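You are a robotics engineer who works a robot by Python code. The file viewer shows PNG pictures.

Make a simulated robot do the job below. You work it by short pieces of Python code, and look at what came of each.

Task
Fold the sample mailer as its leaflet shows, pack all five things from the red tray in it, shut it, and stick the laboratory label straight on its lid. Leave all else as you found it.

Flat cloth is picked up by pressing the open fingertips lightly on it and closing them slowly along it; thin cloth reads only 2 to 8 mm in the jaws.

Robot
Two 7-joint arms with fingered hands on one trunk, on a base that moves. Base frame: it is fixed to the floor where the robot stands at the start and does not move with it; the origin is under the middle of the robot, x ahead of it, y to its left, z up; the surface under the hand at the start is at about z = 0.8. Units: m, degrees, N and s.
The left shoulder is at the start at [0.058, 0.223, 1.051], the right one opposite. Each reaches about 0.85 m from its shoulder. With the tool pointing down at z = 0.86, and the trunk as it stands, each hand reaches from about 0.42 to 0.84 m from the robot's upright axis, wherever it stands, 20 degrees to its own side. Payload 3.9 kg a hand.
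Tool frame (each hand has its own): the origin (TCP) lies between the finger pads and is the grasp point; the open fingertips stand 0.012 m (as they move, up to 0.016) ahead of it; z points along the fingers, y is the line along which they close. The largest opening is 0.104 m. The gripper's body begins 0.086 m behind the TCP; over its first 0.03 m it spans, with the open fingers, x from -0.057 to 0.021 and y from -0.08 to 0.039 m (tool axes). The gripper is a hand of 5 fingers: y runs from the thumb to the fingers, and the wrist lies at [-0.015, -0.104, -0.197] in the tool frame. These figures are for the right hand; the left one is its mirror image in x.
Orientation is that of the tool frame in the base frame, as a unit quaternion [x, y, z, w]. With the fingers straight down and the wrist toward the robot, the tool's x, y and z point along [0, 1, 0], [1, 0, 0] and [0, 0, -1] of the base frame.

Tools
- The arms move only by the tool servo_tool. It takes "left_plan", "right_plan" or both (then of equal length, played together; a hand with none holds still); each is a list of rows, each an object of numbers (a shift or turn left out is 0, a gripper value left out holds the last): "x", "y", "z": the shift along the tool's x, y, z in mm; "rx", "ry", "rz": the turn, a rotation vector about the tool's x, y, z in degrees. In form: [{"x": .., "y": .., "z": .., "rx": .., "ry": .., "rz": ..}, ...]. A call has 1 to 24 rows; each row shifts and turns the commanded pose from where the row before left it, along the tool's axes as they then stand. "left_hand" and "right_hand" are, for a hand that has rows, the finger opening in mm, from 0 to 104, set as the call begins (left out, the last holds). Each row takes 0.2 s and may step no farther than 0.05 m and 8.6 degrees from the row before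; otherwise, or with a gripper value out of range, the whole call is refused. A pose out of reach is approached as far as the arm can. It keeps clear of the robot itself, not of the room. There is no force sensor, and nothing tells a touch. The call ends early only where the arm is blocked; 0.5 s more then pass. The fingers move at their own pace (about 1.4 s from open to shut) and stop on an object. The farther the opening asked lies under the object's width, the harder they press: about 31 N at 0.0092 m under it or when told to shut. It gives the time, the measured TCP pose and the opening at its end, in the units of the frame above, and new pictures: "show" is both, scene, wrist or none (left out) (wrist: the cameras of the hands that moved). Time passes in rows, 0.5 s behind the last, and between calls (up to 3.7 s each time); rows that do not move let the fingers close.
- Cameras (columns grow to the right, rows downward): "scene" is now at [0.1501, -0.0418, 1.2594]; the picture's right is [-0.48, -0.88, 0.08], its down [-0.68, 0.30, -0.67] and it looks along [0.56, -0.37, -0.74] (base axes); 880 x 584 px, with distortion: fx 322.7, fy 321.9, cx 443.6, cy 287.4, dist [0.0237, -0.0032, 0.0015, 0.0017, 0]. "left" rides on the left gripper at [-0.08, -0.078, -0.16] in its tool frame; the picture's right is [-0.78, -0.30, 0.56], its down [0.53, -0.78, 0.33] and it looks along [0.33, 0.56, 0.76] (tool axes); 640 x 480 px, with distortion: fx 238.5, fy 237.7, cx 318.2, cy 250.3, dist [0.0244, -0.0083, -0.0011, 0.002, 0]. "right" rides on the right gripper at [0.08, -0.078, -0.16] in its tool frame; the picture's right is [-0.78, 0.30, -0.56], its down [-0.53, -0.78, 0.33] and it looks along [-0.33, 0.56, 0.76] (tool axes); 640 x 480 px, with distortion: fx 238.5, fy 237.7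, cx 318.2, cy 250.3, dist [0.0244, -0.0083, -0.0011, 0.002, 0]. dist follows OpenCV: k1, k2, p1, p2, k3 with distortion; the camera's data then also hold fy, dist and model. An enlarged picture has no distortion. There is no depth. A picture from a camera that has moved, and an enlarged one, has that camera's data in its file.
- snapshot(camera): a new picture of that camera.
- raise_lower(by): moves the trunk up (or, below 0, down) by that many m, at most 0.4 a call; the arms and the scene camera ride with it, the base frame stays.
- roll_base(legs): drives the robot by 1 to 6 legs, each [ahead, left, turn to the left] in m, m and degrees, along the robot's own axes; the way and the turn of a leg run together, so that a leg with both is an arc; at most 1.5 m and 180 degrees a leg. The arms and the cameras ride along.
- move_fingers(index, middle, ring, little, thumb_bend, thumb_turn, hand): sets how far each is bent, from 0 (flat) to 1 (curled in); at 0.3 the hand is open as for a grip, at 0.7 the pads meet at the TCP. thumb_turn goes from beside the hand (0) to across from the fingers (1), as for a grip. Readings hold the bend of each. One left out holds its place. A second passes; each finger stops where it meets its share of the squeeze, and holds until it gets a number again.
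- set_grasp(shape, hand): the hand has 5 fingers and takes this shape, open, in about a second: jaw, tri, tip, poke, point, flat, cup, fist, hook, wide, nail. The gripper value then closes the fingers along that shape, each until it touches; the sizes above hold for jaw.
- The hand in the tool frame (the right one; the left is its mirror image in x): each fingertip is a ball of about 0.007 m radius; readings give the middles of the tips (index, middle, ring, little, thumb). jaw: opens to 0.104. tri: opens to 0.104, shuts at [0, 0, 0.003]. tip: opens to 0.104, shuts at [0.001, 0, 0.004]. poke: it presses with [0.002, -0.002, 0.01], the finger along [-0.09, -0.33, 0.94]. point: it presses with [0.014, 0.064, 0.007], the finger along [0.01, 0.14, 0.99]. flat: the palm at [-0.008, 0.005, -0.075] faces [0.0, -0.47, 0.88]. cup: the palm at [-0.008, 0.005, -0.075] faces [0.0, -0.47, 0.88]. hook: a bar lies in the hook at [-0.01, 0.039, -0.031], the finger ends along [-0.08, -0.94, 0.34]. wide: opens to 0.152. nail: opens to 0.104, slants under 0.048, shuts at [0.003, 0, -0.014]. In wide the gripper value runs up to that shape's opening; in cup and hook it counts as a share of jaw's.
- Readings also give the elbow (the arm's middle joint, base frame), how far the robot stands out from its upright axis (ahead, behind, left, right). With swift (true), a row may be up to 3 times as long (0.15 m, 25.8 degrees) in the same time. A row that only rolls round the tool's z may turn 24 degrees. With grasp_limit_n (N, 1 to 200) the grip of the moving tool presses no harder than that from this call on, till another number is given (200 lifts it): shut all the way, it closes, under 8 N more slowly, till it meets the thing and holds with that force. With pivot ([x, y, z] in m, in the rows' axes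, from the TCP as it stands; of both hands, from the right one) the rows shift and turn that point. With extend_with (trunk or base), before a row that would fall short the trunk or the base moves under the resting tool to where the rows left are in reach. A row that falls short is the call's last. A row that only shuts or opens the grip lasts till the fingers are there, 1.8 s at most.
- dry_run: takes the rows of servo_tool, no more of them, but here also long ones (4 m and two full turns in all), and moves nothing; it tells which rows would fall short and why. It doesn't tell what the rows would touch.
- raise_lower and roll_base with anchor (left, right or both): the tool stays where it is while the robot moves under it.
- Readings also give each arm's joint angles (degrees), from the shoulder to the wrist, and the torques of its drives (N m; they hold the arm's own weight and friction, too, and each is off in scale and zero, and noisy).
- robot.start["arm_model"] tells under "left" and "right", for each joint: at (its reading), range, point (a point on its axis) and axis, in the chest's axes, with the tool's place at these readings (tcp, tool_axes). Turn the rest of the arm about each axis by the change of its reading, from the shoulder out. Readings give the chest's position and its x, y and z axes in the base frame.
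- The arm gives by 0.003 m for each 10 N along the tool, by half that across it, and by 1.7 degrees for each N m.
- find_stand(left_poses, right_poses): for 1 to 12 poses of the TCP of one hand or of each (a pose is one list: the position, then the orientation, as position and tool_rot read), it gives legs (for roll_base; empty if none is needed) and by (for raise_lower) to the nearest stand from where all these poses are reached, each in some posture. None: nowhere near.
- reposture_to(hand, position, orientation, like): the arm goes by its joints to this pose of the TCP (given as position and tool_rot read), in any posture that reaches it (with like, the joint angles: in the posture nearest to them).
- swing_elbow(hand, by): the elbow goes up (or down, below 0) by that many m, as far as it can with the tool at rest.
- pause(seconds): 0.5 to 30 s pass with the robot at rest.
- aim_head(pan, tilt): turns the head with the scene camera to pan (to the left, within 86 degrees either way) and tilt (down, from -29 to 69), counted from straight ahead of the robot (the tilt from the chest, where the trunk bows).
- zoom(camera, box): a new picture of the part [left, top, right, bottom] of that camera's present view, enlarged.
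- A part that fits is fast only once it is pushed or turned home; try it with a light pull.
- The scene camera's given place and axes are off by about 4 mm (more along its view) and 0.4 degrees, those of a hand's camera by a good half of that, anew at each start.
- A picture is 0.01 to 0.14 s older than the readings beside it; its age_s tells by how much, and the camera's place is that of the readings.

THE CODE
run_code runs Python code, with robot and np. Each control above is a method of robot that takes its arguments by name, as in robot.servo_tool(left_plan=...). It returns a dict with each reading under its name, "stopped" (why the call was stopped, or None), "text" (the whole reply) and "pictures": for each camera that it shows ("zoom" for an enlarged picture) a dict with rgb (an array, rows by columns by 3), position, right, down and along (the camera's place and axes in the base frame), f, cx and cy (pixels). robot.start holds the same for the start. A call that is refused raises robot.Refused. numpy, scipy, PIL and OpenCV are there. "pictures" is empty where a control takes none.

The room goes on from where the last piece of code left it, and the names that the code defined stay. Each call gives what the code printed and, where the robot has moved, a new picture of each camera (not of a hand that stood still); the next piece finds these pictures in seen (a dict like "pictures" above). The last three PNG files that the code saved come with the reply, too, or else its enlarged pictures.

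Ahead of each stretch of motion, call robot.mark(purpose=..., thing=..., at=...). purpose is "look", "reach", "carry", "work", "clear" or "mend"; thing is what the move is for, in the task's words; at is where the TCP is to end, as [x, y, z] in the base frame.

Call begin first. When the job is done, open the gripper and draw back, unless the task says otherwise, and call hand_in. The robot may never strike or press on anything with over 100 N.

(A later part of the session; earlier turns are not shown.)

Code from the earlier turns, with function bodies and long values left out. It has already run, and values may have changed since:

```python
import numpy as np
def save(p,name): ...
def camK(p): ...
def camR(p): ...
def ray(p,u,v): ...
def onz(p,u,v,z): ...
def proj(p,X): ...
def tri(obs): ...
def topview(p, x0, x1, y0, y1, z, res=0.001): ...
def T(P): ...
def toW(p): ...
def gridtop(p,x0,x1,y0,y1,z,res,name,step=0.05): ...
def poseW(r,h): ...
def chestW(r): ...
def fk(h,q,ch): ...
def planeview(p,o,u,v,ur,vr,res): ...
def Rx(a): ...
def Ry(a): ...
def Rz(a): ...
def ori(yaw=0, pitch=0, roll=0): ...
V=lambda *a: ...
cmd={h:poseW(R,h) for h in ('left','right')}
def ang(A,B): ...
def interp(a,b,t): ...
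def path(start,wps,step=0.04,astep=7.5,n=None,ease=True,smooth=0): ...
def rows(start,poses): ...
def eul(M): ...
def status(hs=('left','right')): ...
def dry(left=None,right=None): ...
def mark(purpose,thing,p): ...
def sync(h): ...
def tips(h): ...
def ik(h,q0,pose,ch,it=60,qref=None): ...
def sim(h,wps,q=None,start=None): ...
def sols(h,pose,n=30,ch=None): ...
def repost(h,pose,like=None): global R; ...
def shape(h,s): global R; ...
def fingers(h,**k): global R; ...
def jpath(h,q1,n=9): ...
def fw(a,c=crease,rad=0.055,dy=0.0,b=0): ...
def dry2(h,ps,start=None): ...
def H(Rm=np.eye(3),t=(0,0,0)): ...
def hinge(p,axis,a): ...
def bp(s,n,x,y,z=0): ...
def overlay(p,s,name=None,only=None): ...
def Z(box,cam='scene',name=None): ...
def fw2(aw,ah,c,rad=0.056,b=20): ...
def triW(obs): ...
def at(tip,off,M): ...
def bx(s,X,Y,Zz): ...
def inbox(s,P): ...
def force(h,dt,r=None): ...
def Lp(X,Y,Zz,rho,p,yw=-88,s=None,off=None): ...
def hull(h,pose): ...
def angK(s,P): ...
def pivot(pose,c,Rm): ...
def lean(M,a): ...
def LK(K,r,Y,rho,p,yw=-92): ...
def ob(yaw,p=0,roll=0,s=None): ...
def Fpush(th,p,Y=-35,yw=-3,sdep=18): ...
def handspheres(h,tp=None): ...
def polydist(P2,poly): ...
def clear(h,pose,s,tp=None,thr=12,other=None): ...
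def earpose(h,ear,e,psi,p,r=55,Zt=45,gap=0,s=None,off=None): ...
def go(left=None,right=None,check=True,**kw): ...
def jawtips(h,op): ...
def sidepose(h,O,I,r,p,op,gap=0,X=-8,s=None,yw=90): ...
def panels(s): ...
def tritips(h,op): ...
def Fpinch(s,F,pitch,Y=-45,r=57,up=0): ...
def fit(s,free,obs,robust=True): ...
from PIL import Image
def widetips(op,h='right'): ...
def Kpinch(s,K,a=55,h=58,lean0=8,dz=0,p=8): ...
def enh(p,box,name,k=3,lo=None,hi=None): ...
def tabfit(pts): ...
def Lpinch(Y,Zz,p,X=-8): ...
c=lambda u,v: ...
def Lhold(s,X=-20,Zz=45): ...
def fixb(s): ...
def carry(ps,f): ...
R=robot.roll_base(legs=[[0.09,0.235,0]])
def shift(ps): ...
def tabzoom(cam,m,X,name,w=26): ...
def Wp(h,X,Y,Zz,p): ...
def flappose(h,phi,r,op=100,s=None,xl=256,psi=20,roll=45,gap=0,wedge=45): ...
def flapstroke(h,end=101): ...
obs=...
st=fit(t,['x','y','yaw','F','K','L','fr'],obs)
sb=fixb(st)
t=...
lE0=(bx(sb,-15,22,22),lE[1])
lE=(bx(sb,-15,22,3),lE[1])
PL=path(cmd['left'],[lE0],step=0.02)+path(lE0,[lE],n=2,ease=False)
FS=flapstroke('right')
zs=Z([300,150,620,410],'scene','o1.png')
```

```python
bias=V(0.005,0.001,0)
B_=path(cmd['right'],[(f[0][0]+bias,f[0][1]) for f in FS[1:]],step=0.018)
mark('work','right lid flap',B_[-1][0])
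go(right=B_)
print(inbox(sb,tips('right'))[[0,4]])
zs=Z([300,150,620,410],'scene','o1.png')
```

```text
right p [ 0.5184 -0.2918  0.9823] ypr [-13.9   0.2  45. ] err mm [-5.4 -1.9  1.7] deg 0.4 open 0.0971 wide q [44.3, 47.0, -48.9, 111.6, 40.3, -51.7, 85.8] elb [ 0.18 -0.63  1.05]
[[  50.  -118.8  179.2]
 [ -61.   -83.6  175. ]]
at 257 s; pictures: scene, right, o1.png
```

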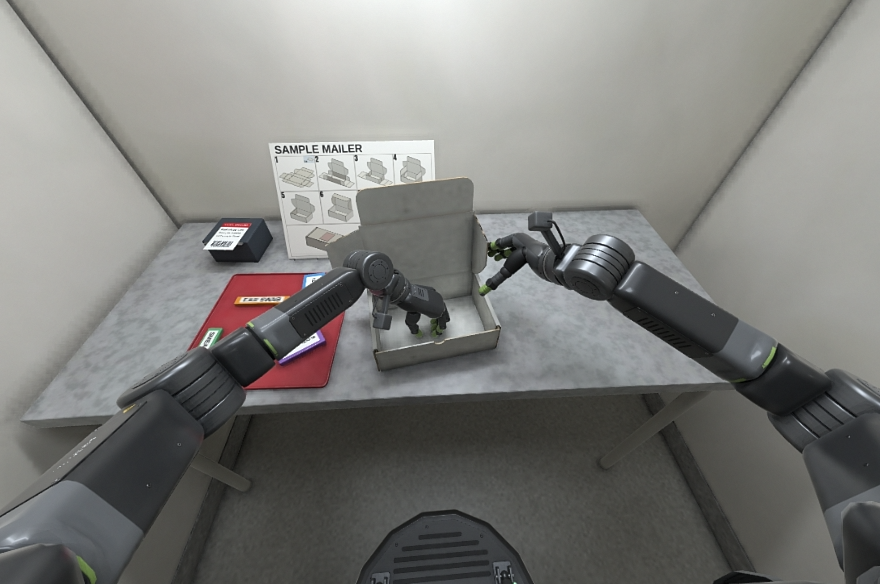

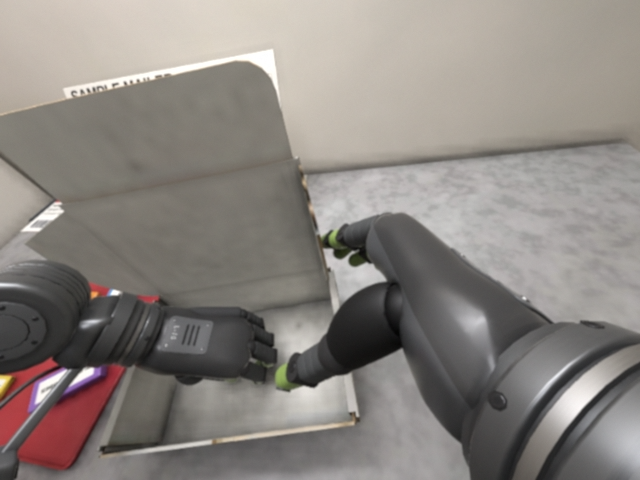

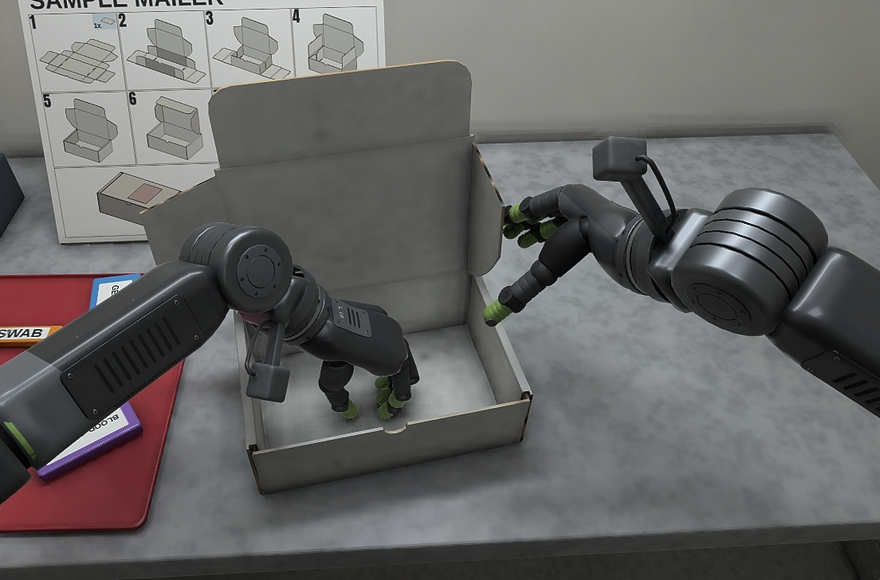

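```python
obs=[(zs,'F',-162.5,125,252,453),(zs,'F',-162.5,-125,528,399),(zs,'F',-82.5,125,263,493),(zs,'F',-82.5,-125,521,441),
(zs,'L',322.5,-117.5,475,135),(zs,'L',322.5,117.5,214,170),(zs,'fr',292.7,-188.7,503,204),(zs,'fr',234.7,-188.7,501,253),(zs,'fl',292.7,188.7,139,212),(zs,'base',81.5,-120,467,324)]
t=dict(st);t.update(fr=90)
s1=fit(t,['x','y','z','rol','yaw','K','L','fr'],obs);overlay(zs,s1,'o1.png')
A=panels(fixb(s1))['fr'][0];print(np.round((np.linalg.inv(A)@np.c_[tips('right')*1000,np.ones(5)].T).T[:,:3]+V(0,117.5,0),1))
```

```text
{'x': 0.5136, 'y': -0.1845, 'z': 0.8067, 'yaw': 9.1, 'pit': 0, 'F': 85.5, 'K': 88.7, 'L': -3.9, 'Ol': 89.1, 'Or': 90, 'rol': -0.5, 'eKl': 90, 'fl': 0, 'eFr': 90, 'eKr': 90, 'eFl': 90, 'Il': 180, 'dl': 0, 'Ir': 180, 'fr': 84.1} res [[0, 0], [1, 1], [2, 0], [-3, 1], [-1, 0], [0, 0], [1, -1], [-1, 3], [0, -1], [0, -2]]
[[ 255.7  -51.1   -7. ]
 [ 241.6  -55.2  -16.9]
 [ 233.   -61.3  -29.5]
 [ 233.7  -75.9  -50.5]
 [ 242.  -154.8   44.3]]
at 257 s; pictures: o1.png
```

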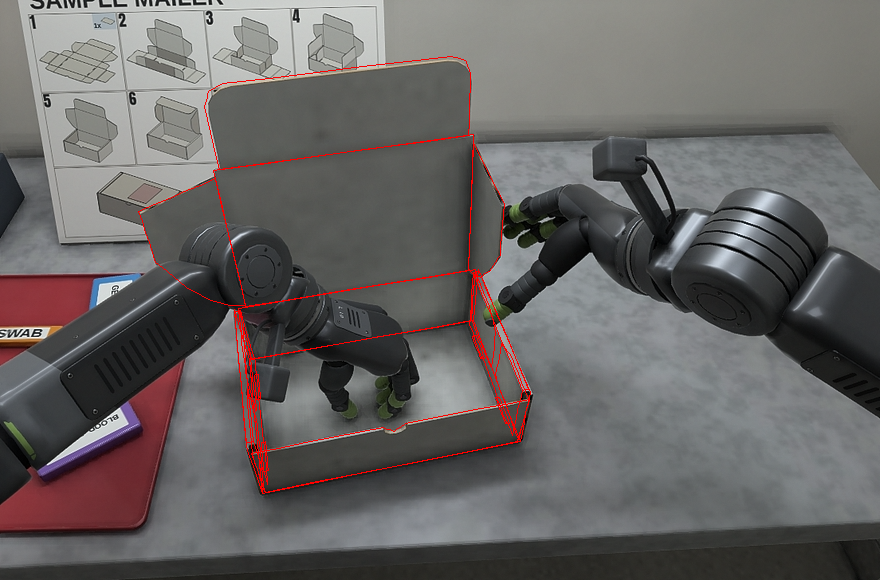

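```python
import inspect
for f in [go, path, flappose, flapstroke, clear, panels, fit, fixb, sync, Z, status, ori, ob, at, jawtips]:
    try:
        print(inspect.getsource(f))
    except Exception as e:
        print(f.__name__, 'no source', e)
print(s1); print(sb); print(st)
status()
ps=robot.snapshot(camera='scene')['pictures']['scene']
save(ps,'scene_now')
zz=Z([300,150,620,410],'scene','zb')
```

```text
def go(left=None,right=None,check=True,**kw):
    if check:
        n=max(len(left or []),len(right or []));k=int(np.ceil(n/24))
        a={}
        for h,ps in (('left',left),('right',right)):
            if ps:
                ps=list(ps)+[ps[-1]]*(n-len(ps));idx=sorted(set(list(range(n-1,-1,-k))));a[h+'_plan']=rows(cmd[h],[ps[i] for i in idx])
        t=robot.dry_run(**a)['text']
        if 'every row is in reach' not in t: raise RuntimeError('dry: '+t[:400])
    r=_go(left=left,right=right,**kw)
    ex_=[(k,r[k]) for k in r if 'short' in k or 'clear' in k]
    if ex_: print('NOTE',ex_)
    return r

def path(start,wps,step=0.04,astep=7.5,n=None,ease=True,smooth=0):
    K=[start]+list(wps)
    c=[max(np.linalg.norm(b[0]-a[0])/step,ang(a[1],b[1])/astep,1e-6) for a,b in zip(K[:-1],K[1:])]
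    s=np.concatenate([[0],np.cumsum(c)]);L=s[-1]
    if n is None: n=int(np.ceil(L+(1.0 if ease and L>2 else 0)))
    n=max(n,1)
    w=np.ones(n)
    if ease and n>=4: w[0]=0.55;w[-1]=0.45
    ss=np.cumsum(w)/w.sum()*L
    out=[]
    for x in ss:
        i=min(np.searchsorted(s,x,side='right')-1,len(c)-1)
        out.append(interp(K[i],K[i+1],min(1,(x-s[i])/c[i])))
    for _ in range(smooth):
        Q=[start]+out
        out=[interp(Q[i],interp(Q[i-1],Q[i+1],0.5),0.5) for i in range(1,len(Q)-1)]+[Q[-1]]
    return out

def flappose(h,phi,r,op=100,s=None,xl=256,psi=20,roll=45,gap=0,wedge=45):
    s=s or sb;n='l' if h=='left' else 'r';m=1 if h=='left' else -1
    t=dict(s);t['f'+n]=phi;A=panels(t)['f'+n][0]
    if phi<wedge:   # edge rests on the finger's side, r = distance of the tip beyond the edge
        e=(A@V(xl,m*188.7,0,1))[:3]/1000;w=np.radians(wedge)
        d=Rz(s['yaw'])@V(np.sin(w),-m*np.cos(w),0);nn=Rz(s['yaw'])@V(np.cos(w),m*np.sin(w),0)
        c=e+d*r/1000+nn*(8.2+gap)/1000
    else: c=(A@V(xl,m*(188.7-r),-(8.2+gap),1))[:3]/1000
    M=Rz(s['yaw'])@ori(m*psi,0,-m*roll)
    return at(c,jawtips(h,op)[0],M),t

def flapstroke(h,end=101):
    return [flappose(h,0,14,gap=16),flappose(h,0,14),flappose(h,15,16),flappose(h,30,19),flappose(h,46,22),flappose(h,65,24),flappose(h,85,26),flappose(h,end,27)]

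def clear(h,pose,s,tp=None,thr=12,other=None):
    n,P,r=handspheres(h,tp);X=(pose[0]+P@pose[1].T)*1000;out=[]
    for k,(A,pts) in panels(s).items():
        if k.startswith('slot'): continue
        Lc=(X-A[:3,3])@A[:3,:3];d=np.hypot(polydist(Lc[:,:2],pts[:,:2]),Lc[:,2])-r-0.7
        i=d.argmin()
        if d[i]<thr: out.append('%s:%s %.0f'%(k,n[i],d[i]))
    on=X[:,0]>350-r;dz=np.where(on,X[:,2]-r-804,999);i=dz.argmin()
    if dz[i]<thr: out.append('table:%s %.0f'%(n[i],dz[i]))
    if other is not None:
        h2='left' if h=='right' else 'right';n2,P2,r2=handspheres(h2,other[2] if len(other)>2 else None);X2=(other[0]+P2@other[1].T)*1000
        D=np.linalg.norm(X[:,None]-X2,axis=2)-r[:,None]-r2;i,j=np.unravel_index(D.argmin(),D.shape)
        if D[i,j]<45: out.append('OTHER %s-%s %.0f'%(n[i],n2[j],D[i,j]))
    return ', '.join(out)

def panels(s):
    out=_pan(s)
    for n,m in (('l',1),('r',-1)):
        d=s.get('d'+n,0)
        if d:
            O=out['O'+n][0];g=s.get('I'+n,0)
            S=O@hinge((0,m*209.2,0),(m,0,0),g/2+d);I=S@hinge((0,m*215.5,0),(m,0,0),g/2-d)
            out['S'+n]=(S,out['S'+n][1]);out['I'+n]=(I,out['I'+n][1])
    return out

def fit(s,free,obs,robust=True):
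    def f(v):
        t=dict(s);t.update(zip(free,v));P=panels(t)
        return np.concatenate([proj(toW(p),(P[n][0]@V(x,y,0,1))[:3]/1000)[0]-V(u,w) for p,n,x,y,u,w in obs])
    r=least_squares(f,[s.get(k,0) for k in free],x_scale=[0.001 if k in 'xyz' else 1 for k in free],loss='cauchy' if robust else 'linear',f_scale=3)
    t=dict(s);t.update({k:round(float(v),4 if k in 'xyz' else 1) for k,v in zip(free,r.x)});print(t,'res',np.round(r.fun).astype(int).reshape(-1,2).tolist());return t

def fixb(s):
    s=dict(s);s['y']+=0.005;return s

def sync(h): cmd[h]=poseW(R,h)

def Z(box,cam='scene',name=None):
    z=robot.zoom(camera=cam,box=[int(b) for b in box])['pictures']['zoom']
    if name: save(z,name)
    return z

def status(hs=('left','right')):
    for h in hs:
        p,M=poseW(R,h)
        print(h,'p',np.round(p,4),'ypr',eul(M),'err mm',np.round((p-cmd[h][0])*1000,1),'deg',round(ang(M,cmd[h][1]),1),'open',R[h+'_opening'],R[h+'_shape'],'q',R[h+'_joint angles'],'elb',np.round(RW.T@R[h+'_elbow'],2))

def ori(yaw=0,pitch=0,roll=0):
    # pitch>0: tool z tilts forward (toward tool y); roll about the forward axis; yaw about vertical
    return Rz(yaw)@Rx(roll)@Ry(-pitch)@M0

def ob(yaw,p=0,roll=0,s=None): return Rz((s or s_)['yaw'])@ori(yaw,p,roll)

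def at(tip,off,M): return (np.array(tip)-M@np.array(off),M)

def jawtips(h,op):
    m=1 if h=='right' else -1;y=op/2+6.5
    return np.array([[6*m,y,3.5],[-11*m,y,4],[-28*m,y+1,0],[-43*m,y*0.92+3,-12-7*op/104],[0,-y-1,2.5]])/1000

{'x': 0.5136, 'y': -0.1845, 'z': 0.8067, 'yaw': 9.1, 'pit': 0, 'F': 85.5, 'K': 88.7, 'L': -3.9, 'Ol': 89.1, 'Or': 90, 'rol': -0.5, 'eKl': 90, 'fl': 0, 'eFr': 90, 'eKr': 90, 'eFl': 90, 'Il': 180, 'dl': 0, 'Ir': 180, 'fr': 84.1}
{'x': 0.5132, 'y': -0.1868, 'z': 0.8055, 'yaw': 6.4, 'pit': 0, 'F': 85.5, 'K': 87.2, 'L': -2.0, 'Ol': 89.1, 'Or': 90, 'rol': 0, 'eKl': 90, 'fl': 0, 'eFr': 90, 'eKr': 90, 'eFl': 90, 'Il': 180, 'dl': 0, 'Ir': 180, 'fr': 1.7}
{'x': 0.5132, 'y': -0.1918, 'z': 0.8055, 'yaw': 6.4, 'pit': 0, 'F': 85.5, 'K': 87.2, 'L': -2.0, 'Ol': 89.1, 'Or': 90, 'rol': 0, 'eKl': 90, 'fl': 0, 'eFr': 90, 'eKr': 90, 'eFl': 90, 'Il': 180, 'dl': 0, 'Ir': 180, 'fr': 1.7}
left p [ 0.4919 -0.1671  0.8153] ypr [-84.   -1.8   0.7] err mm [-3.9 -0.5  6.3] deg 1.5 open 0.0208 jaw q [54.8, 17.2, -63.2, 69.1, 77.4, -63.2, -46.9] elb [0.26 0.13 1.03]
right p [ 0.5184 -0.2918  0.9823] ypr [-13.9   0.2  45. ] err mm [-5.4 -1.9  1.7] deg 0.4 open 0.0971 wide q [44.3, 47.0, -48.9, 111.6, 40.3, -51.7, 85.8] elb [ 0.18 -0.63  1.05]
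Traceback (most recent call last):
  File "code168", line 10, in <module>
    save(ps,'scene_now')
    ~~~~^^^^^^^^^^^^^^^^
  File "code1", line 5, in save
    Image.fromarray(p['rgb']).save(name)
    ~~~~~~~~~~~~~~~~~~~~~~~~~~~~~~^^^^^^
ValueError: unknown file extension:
at 257 s; pictures: none, as the robot has not moved
```

```python
save(ps,'scene_now.png')
zz=Z([300,130,640,410],'scene','zb.png')
pl=robot.snapshot(camera='left')['pictures']['left'];pr=robot.snapshot(camera='right')['pictures']['right']
Image.fromarray(np.hstack([pl['rgb'],pr['rgb']])).save('wr.png')
```

```text
at 257 s; pictures: scene_now.png, zb.png, wr.png
```

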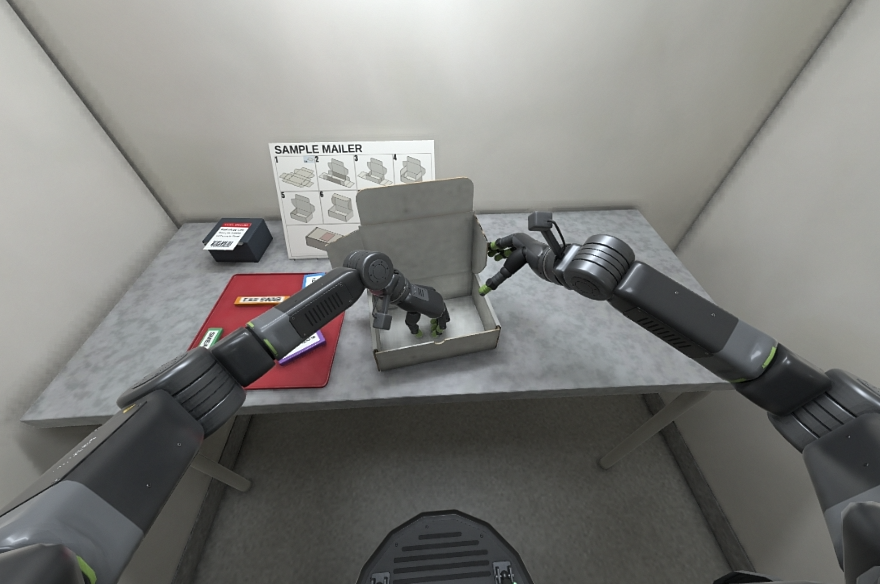

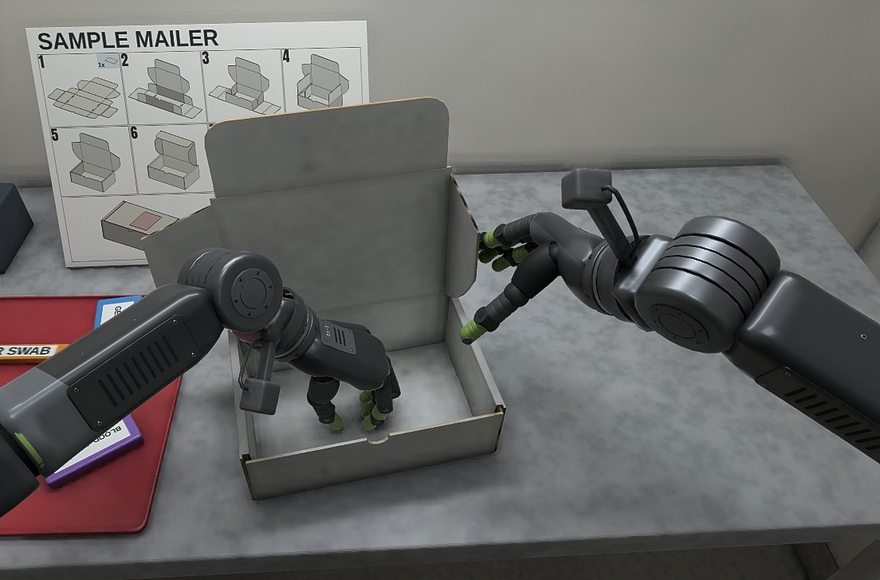

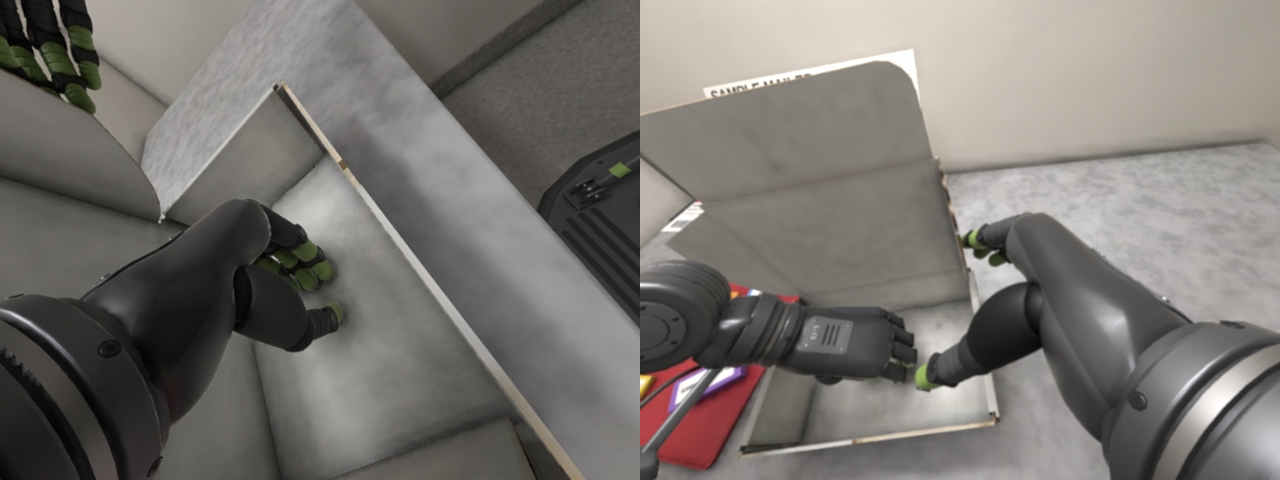

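```python
st=dict(s1);sb=fixb(s1)
tp=tips('right');print(np.round(tp,4))
A=panels(sb)['fr'][0]
for t in tp: print(np.round(np.linalg.inv(A)@np.append(t*1000,1),1), np.round(inbox(sb,t),1))
print(np.round(np.array(R['right_fingertips'])*1000,1), jawtips('right',100)[0])
for phi,r in ((84,45),(90,30),(96,25),(103,22)):
    ps,t=flappose('right',phi,r)
    print(phi,r,np.round(ps[0],4),eul(ps[1]),clear('right',ps,t,other=poseW(R,'left')))
print(cmd['right'][0],cmd['left'][0])
```

```text
[[ 0.5761 -0.2992  0.9852]
 [ 0.5735 -0.3102  0.9715]
 [ 0.5702 -0.3242  0.9635]
 [ 0.5616 -0.3482  0.9655]
 [ 0.4619 -0.2767  0.981 ]]
[ 255.7 -168.6   -7.     1. ] [[  42.8 -128.1  179.2]]
[ 241.6 -172.7  -16.9    1. ] [[  38.5 -138.6  165.5]]
[ 233.  -178.8  -29.5    1. ] [[  33.  -151.8  157.5]]
[ 233.7 -193.4  -50.5    1. ] [[  20.7 -174.2  159.5]]
[ 242.  -272.3   44.3    1. ] [[-66.4 -87.8 175. ]]
[[  6.7  57.8   2.8]
 [-11.   57.9   4.5]
 [-26.8  58.    0. ]
 [-43.3  55.5 -19.4]
 [ -0.2 -58.5   1.5]] [0.006  0.0565 0.0035]
84 45 [ 0.5437 -0.29    0.9814] [-10.9   0.   45. ] fr:idx 1
90 30 [ 0.5276 -0.2898  0.9829] [-10.9   0.   45. ] fr:idx 1
96 25 [ 0.5213 -0.2859  0.9833] [-10.9   0.   45. ] fr:idx 1
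103 22 [ 0.5173 -0.28    0.9835] [-10.9   0.   45. ] fr:idx 0
[ 0.52387094 -0.2899206   0.9805715 ] [ 0.49584116 -0.16660914  0.809     ]
at 257 s; pictures: none, as the robot has not moved
```

```python
comp=V(0.005,0.002,-0.0015)
w=[flappose('right',phi,r)[0] for phi,r in ((92,21),(104,21))]
w=[(p+comp,M) for p,M in w]
mark('work','lid side flap of the mailer (right)',w[-1][0])
Lp=(cmd['left'][0]+V(0.002,0,-0.005),cmd['left'][1])
pr_=[cmd['right']]+path(cmd['right'],w,n=4)
go(left=path(cmd['left'],[Lp],n=2),right=pr_,show='both')
zz=Z([300,130,640,410],'scene','zb.png')
```

```text
left p [ 0.4933 -0.1709  0.8156] ypr [-84.1  -1.4   0.5] err mm [-4.5 -4.2 11.6] deg 1.7 open 0.0207 jaw q [54.8, 16.7, -63.0, 68.1, 77.9, -63.2, -47.7] elb [0.27 0.13 1.03]
right p [ 0.5163 -0.2778  0.9844] ypr [-10.9   0.4  45.1] err mm [-4.9 -0.7  2.3] deg 0.4 open 0.0969 wide q [45.8, 45.6, -49.8, 110.5, 42.7, -51.4, 82.9] elb [ 0.19 -0.62  1.05]
at 258 s; pictures: scene, right, zb.png
```

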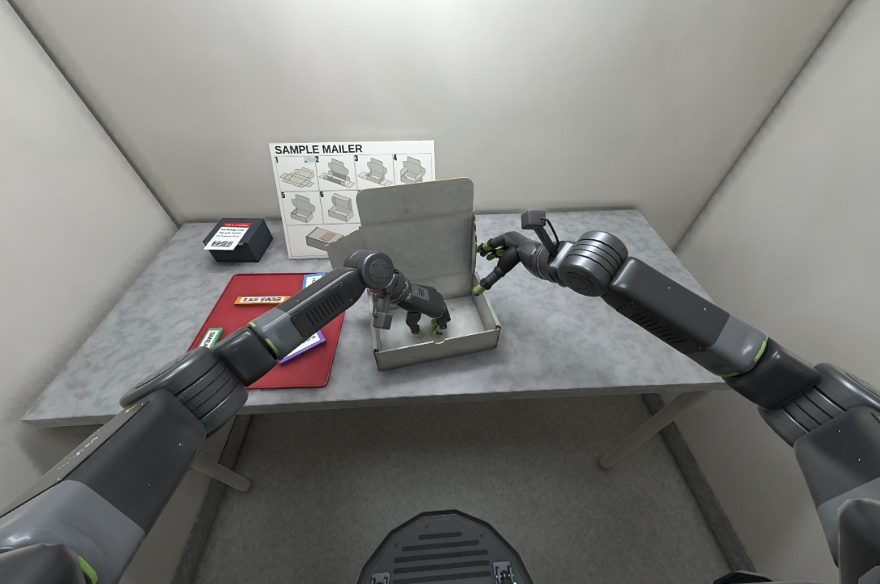

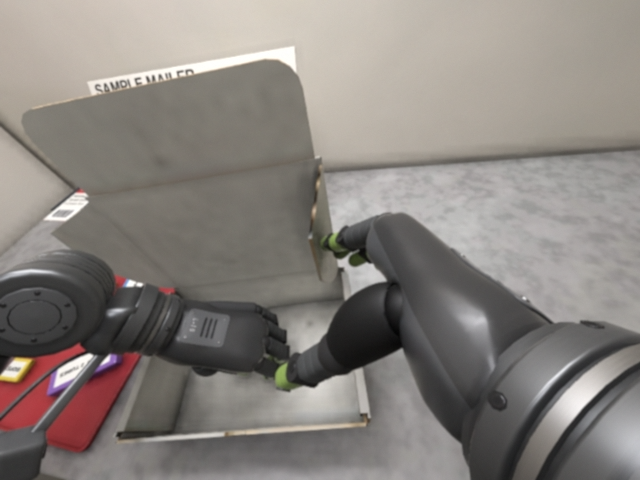

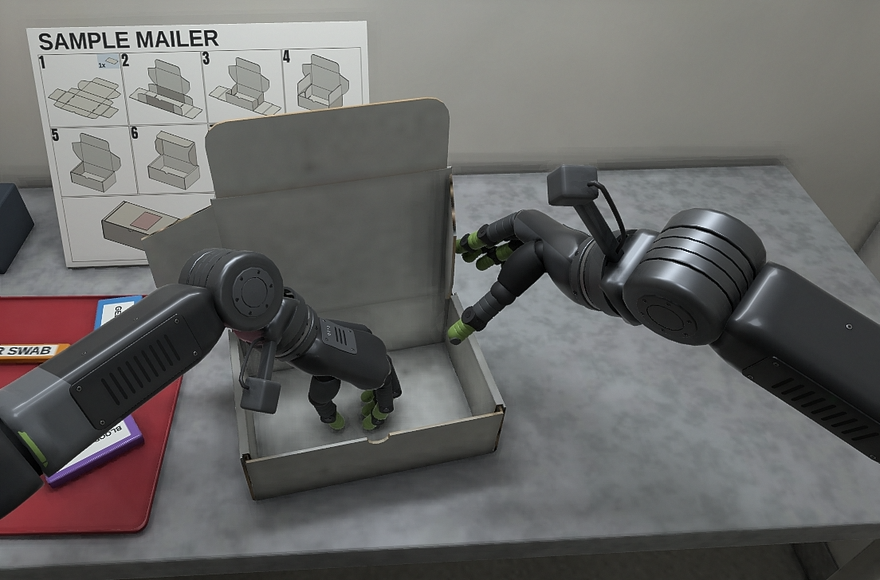

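```python
sb['fr']=68;sb['L']=-2
def obx(yaw,p=0,roll=0): return Rz(sb['yaw'])@ori(yaw,p,roll)
def chk(Lp,Rp,s,tl=None,tr=None,thr=12):
    n=max(len(Lp or []),len(Rp or []))
    for i in range(n):
        l=(Lp[min(i,len(Lp)-1)] if Lp else poseW(R,'left'));r=(Rp[min(i,len(Rp)-1)] if Rp else poseW(R,'right'))
        a=tl(i) if callable(tl) else tl;b=tr(i) if callable(tr) else tr
        s_=s(i) if callable(s) else s
        cl=clear('left',l,s_,a,thr,other=(r[0],r[1],b));cr=clear('right',r,s_,b,thr)
        print(i,'L',inbox(sb,l[0])[0].round().astype(int),cl,'| R',inbox(sb,r[0])[0].round().astype(int),cr)
print(inbox(sb,cmd['right'][0]),inbox(sb,cmd['left'][0]))
fs=flapstroke('left',104)
for ps,t in fs: print(inbox(sb,ps[0]),eul(ps[1]),t['fl'],clear('left',ps,t,jawtips('left',100)))
Rpin=(bx(sb,-10,-15,10),obx(38,1.5,0))
Rw=[(bx(sb,-22,-122,180),obx(-20,0,45)),(bx(sb,-60,-135,175),obx(-12,0,38)),(bx(sb,-50,-85,140),obx(18,0,14)),(bx(sb,-14,-20,105),obx(38,1.5,0)),(bx(sb,-10,-15,25),obx(38,1.5,0))]
sim('right',Rw+[Rpin])
Lw=[(bx(sb,-20,25,60),obx(-90,0,0)),(bx(sb,-25,50,118),obx(-75,0,-3)),(bx(sb,-30,150,150),obx(-30,0,-25)),(bx(sb,-5,225,172),obx(15,0,-43)),(fs[0][0][0]+Rz(sb['yaw'])@V(0,0.012,0),fs[0][0][1])]
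sim('left',Lw+[p for p,t in fs])
```

```text
[[ -7.9 -97.6 176.1]] [[-13.5  15.2  -2. ]]
[[ 61.3 184.4 170.6]] [ 29.1   0.  -45. ] 0 
[[ 50.  173.1 170.6]] [ 29.1   0.  -45. ] 0 fl:idx -1
[[ 33.  169.3 171.7]] [ 29.1   0.  -45. ] 15 fl:idx -1
[[ 18.  160.  172.7]] [ 29.1   0.  -45. ] 30 fl:idx -1
[[  4.6 146.1 172.6]] [ 29.1   0.  -45. ] 46 fl:idx -1
[[ -5.  133.4 173.2]] [ 29.1   0.  -45. ] 65 fl:idx 0
[[-10.  118.1 173.7]] [ 29.1   0.  -45. ] 85 fl:idx 0
[[-10.5 103.3 173.8]] [ 29.1   0.  -45. ] 104 fl:idx 0
[ 0.511 -0.303  0.986] [-10.9   0.   45. ] q [ 45  50 -49 111  47 -49  80] err 0 0 elb [ 0.17 -0.64  1.06] wr [ 0.38 -0.43  1.11]
[ 0.476 -0.322  0.981] [-2.9  0.  38. ] q [ 47  56 -51 115  56 -50  69] err 0 0 elb [ 0.16 -0.67  1.09] wr [ 0.36 -0.45  1.13]
[ 0.478 -0.271  0.946] [27.1 -0.  14. ] q [ 60  43 -64 105  62 -61  35] err 0 0 elb [ 0.23 -0.61  1.09] wr [ 0.41 -0.37  1.13]
[ 0.503 -0.201  0.911] [47.1  1.5  0. ] q [ 64  29 -72  94  58 -58  15] err 0 0 elb [ 0.27 -0.54  1.08] wr [ 0.44 -0.29  1.11]
[ 0.506 -0.196  0.831] [47.1  1.5  0. ] q [ 58  26 -75  86  53 -49  12] err 0 0 elb [ 0.26 -0.53  1.05] wr [ 0.44 -0.29  1.03]
[ 0.506 -0.196  0.816] [47.1  1.5  0. ] q [ 56  26 -75  84  52 -48  12] err 0 0 elb [ 0.26 -0.53  1.04] wr [ 0.44 -0.29  1.01]
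[ 0.49  -0.158  0.866] [-80.9  -0.    0. ] q [ 57  21 -61  77  78 -66 -40] err 0 0 elb [0.26 0.15 1.05] wr [ 0.49 -0.05  1.06]
[ 0.481 -0.134  0.924] [-65.9  -0.   -3. ] q [ 59  28 -59  90  74 -68 -16] err 0 0 elb [0.26 0.19 1.06] wr [ 0.46 -0.03  1.12]
[ 0.46  -0.036  0.956] [-20.9  -0.  -25. ] q [ 46  49 -46 107  70 -61  30] err 0 0 elb [0.17 0.28 1.06] wr [0.4  0.09 1.13]
[0.473 0.042 0.978] [ 24.1  -0.  -43. ] q [ 25  59 -30 121  39 -53  87] err 0 0 elb [0.09 0.32 1.06] wr [0.32 0.13 1.11]
[0.543 0.024 0.977] [ 29.1   0.  -45. ] q [ 34  46 -33 109  33 -57  87] err 0 0 elb [0.14 0.27 1.02] wr [0.38 0.1  1.11]
[0.545 0.012 0.977] [ 29.1   0.  -45. ] q [ 34  44 -34 109  32 -58  88] err 0 0 elb [0.15 0.27 1.02] wr [0.38 0.09 1.11]
[ 0.536 -0.001  0.977] [ 29.1   0.  -45. ] q [ 34  43 -35 112  29 -60  90] err 0 0 elb [0.15 0.26 1.01] wr [0.37 0.08 1.11]
[ 0.519 -0.007  0.978] [ 29.1   0.  -45. ] q [ 32  44 -34 116  28 -62  92] err 0 0 elb [0.14 0.26 1.01] wr [0.36 0.07 1.11]
[ 0.506 -0.019  0.979] [ 29.1   0.  -45. ] q [ 31  43 -35 119  26 -64  94] err 0 0 elb [0.14 0.26 1.01] wr [0.34 0.06 1.11]
[ 0.495 -0.035  0.979] [ 29.1   0.  -45. ] q [ 30  42 -36 121  23 -67  96] err 0 0 elb [0.14 0.25 1.  ] wr [0.33 0.05 1.11]
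[ 0.488 -0.049  0.979] [ 29.1   0.  -45. ] q [ 30  40 -37 123  21 -69  97] err 0 0 elb [0.14 0.25 0.99] wr [0.32 0.03 1.11]
[ 0.485 -0.064  0.98 ] [ 29.1   0.  -45. ] q [ 31  37 -38 123  19 -71  98] err 0 0 elb [0.15 0.23 0.99] wr [0.32 0.02 1.11]
[ 0.487 -0.079  0.98 ] [ 29.1   0.  -45. ] q [ 32  35 -40 122  17 -73  98] err 0 0 elb [0.16 0.22 0.98] wr [0.32 0.   1.11]
at 258 s; pictures: none, as the robot has not moved
```

```python
print(R['text'][:200])
for k in robot.start['arm_model']['left']: 
    pass
print([ (j['range']) for j in robot.start['arm_model']['left']['joints']] if 'joints' in robot.start['arm_model']['left'] else robot.start['arm_model']['left'].keys())
# right: release, then wait for the left to leave, then go in
Rp=path(cmd['right'],Rw[:1],n=3,ease=False)+path(Rw[0],Rw[1:3],n=8,ease=False)+path(Rw[2],Rw[3:],n=7,ease=False)+[Rpin]
Lp=[cmd['left']]*3+path(cmd['left'],Lw,n=18,smooth=1)
tl=lambda i: jawtips('left',20 if i<6 else 100)
chk(Lp,Rp,sb,tl,lambda i: jawtips('right',100 if i<6 else 60))
print(max(ang(a[1],b[1]) for a,b in zip(Lp[:-1],Lp[1:])),max(ang(a[1],b[1]) for a,b in zip(Rp[:-1],Rp[1:])))
```

```text
clock: 258.3
left_position: [0.4147, -0.3171, 0.8156]
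left_tool_rot: [0.994, -0.108, 0.006, -0.012]
left_opening: 0.0207
left_shape: jaw
left_bend: [0.64, 0.63, 0.62, 0.62, 0.62, 1.0]
left_fingertips:
dict_keys(['at', 'range', 'point', 'axis', 'slides', 'tcp', 'tool_axes'])
0 L [-14  15  -2] base:mid -8, table:mid -12 | R [ -13 -106  177] fr:mid -7
1 L [-14  15  -2] base:mid -8, table:mid -12 | R [ -17 -114  179] fr:mid -7
2 L [-14  15  -2] base:mid -8, table:mid -12 | R [ -22 -122  180] fr:idx -7
3 L [-16  20  26]  | R [ -44 -130  177] fr:idx 4
4 L [-20  28  60]  | R [ -60 -133  174] 
5 L [-23  40  93]  | R [ -58 -125  168] 
6 L [-25  54 114]  | R [ -56 -117  162] 
7 L [-26  70 124]  | R [ -55 -109  157] 
8 L [-27  86 130]  | R [ -53 -101  151] 
9 L [-28 103 135]  | R [-52 -93 146] 
10 L [-28 119 140]  | R [-50 -85 140] 
11 L [-29 136 145]  | R [-42 -70 132] 
12 L [-28 151 150]  | R [-33 -55 124] 
13 L [-25 164 154]  | R [-25 -40 116] 
14 L [-21 177 158]  | R [-17 -25 108] 
15 L [-17 190 162]  | R [-13 -19  85] 
16 L [-13 202 165]  | R [-12 -17  55] 
17 L [ -6 213 169]  | R [-10 -15  25] 
18 L [ 10 216 171]  | R [-10 -15  10] base:th -3, table:th 1
19 L [ 38 206 171]  | R [-10 -15  10] base:th -3, table:th 1
20 L [ 61 196 171]  | R [-10 -15  10] base:th -3, table:th 1
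8.164556494530355 6.109025904684613
at 258 s; pictures: none, as the robot has not moved
```

```python
Rpin=(bx(sb,-10,-15,0),obx(38,1.0,0))
Rp=path(cmd['right'],Rw[:1],n=3,ease=False)+path(Rw[0],Rw[1:3],n=8,ease=False)+path(Rw[2],Rw[3:],n=8,ease=False)+[(bx(sb,-10,-15,11),Rpin[1]),Rpin]
Lp=[cmd['left']]*4+path(cmd['left'],Lw,n=18,smooth=1)
mark('clear','lid side flap of the mailer (right)',Rp[6][0])
go(left=Lp[:7],right=Rp[:7])
mark('reach','lid side flap of the mailer (left)',Lp[-1][0])
go(left=Lp[7:],right=Rp[7:],lh=100,rh=60,show='both')
zz=Z([300,130,640,410],'scene','zb.png')
```

```text
left p [ 0.4807 -0.1466  0.9036] ypr [-72.2   1.5  -1.6] err mm [-4.  -2.8  5. ] deg 1.3 open 0.0211 jaw q [57.1, 26.8, -59.5, 87.3, 76.0, -65.5, -24.9] elb [0.25 0.18 1.05]
right p [ 0.4736 -0.3055  0.9698] ypr [ 9.1  2.1 29.2] err mm [-2.8 -1.7  1.4] deg 0.4 open 0.0969 wide q [51.4, 52.7, -54.8, 112.4, 59.6, -53.7, 55.0] elb [ 0.18 -0.65  1.09]
left p [0.5376 0.0249 0.976 ] ypr [ 28.7   0.1 -46.1] err mm [-5.5  0.7 -0.6] deg 1.1 open 0.096 jaw q [31.5, 45.8, -31.5, 110.6, 33.2, -56.6, 86.6] elb [0.13 0.27 1.02]
right p [ 0.5018 -0.1935  0.8135] ypr [47.4  0.6 -0.4] err mm [-4.3  2.4  7.5] deg 0.6 open 0.0609 wide q [55.7, 25.2, -74.1, 84.1, 51.5, -49.0, 11.2] elb [ 0.26 -0.52  1.04]
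at 264 s; pictures: scene, right, left, zb.png
```

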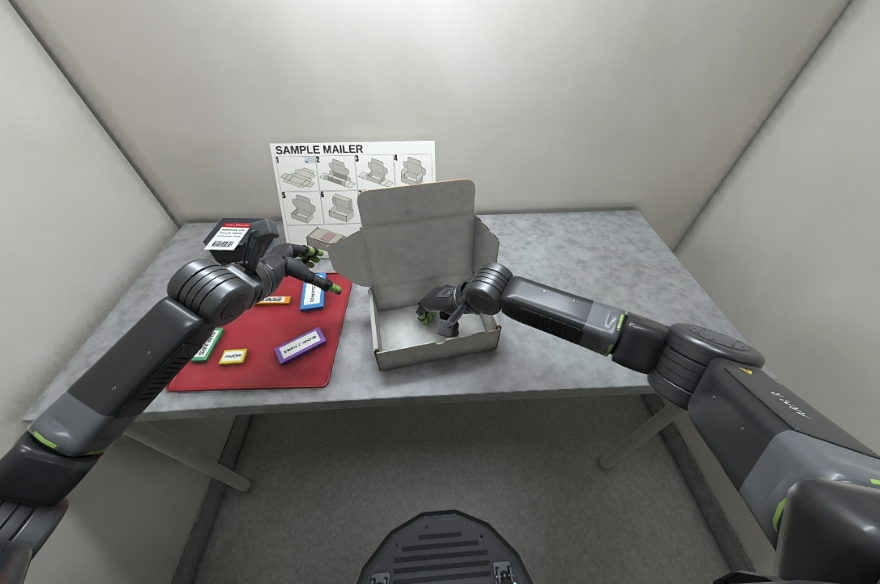

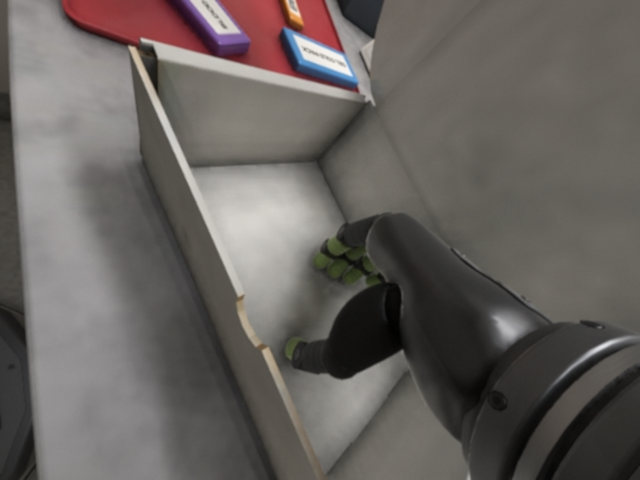

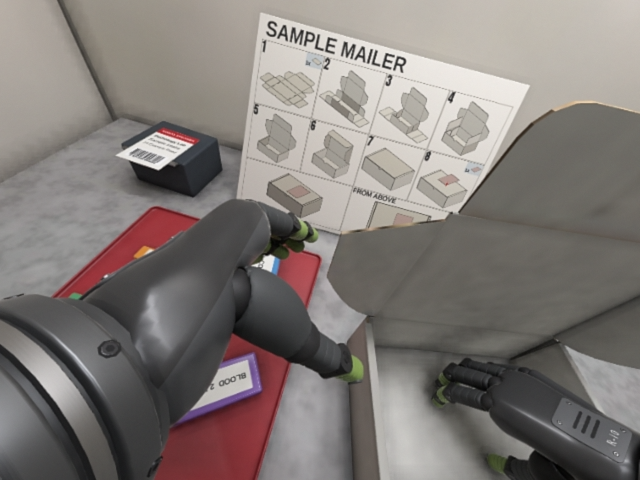

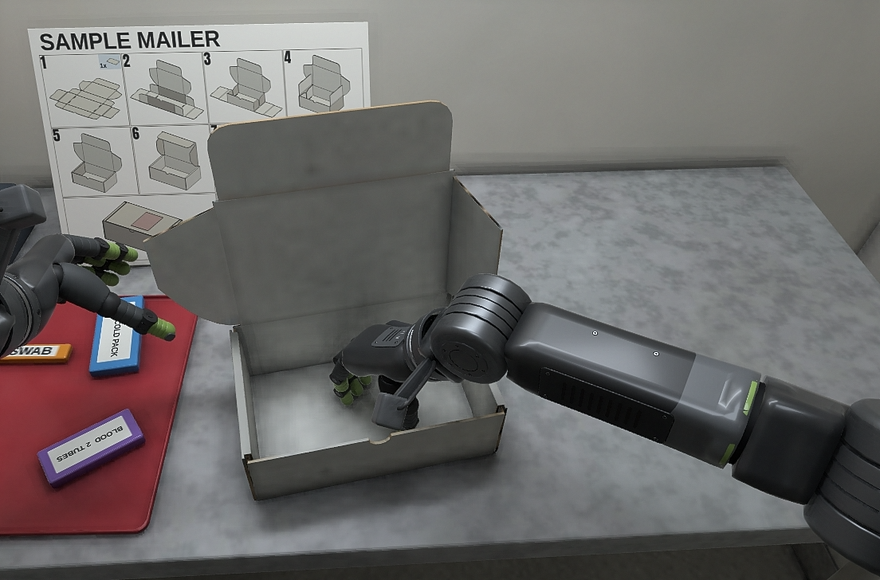

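```python
pS=seen['scene'];pL=seen['left'];pRr=seen['right']
ztB=Z([160,255,360,400],'scene','ztB.png')
s2=fit(dict(s1,fr=60),['x','y','yaw','K','L','fr','fl','T'],[(zz,'F',-162.5,125,243,461),(zz,'F',-162.5,-125,505,411),(zz,'F',-82.5,125,254,500),(zz,'F',-82.5,-125,497,453),(zz,'L',322.5,117.5,214,203),(zz,'L',322.5,-117.5,455,175),(zz,'L',163,117.5,232,325),(zz,'fr',292.7,-188.7,502,232),(zz,'fl',292.7,188.7,143,240),(zz,'T',399,-95,432,101),(zz,'T',399,95,226,123)])
overlay(zz,s2,'ov.png',only=['F','K','L','T','fl','fr','Sl','Sr'])
overlay(pL,fixb(s2),'ovl.png',only=['F','K','L','T','fl','fr','Sl','Sr'])
```

```text
{'x': 0.5131, 'y': -0.1838, 'z': 0.8067, 'yaw': 8.4, 'pit': 0, 'F': 85.5, 'K': 87.7, 'L': 0.3, 'Ol': 89.1, 'Or': 90, 'rol': -0.5, 'eKl': 90, 'fl': 0.2, 'eFr': 90, 'eKr': 90, 'eFl': 90, 'Il': 180, 'dl': 0, 'Ir': 180, 'fr': 66.4, 'T': -2.6} res [[2, 0], [-2, 3], [3, -2], [-5, 0], [-2, 1], [1, -3], [9, 0], [0, 0], [-1, 0], [4, -2], [-5, 0]]
at 264 s; pictures: ztB.png, ov.png, ovl.png
```

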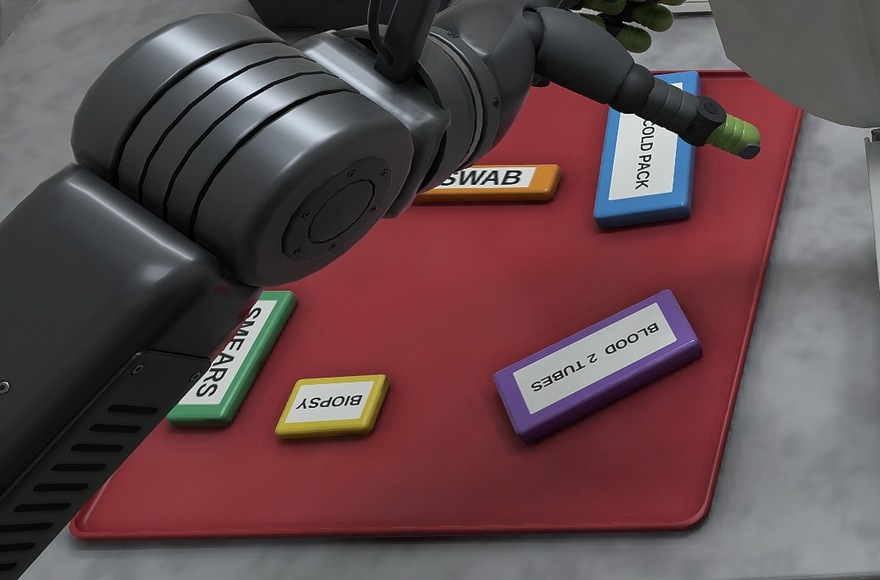

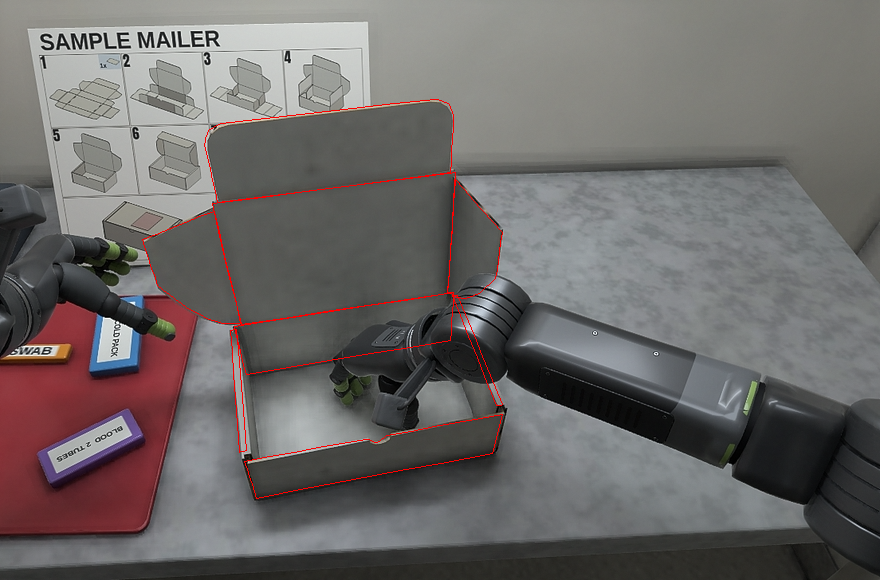

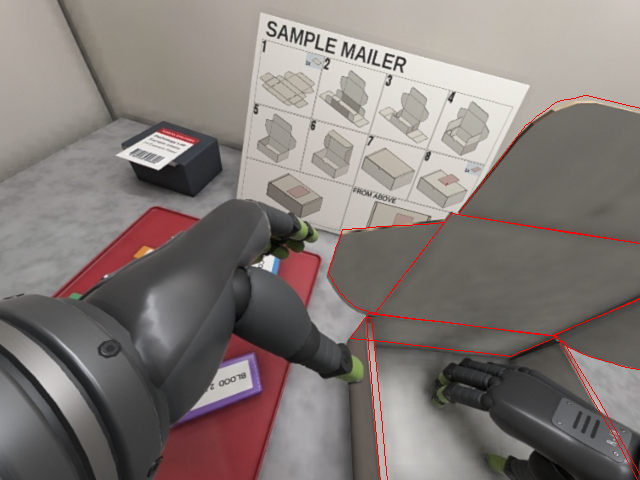

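```python
st=dict(s2);sb=fixb(s2);sb['L']=-1
fs=flapstroke('left',104)
fs[-2]=flappose('left',85,23);fs[-1]=flappose('left',104,22)
w=[(p[0]+V(0.004,-0.001,0),p[1]) for p,t in fs]
for ps,t in fs: print(inbox(sb,ps[0]),clear('left',ps,t,jawtips('left',100),other=poseW(R,'right')))
Lp=path(cmd['left'],w,step=0.014,astep=7)
print(len(Lp))
mark('work','lid side flap of the mailer (left)',Lp[-1][0])
go(left=Lp,right=path(cmd['right'],[(cmd['right'][0]+V(0,0,-0.003),cmd['right'][1])],n=2),show='both')
zz=Z([300,130,640,410],'scene','zb.png')
```

```text
[[ 62.7 184.4 170.6]] 
[[ 51.4 173.1 170.6]] fl:idx -1
[[ 34.4 169.3 171.6]] fl:idx -1
[[ 19.4 160.  172.7]] fl:idx -1
[[  6.  146.1 172.5]] fl:idx -1
[[ -3.6 133.4 173.2]] fl:idx 0
[[-11.5 118.4 173.8]] fl:idx 0
[[-13.9 102.1 174.1]] fl:idx 0
11
left p [ 0.4814 -0.0787  0.983 ] ypr [ 28.7   0.1 -46.1] err mm [-7.   2.1  2.9] deg 1.1 open 0.0953 jaw q [30.6, 34.4, -37.9, 123.2, 16.8, -72.6, 96.9] elb [0.15 0.22 0.98]
right p [ 0.5026 -0.1949  0.814 ] ypr [47.5  0.5 -0.5] err mm [-3.5  1.  11. ] deg 0.8 open 0.0606 wide q [56.7, 25.4, -75.4, 83.8, 52.3, -48.5, 11.6] elb [ 0.26 -0.52  1.05]
at 267 s; pictures: scene, left, zb.png
```

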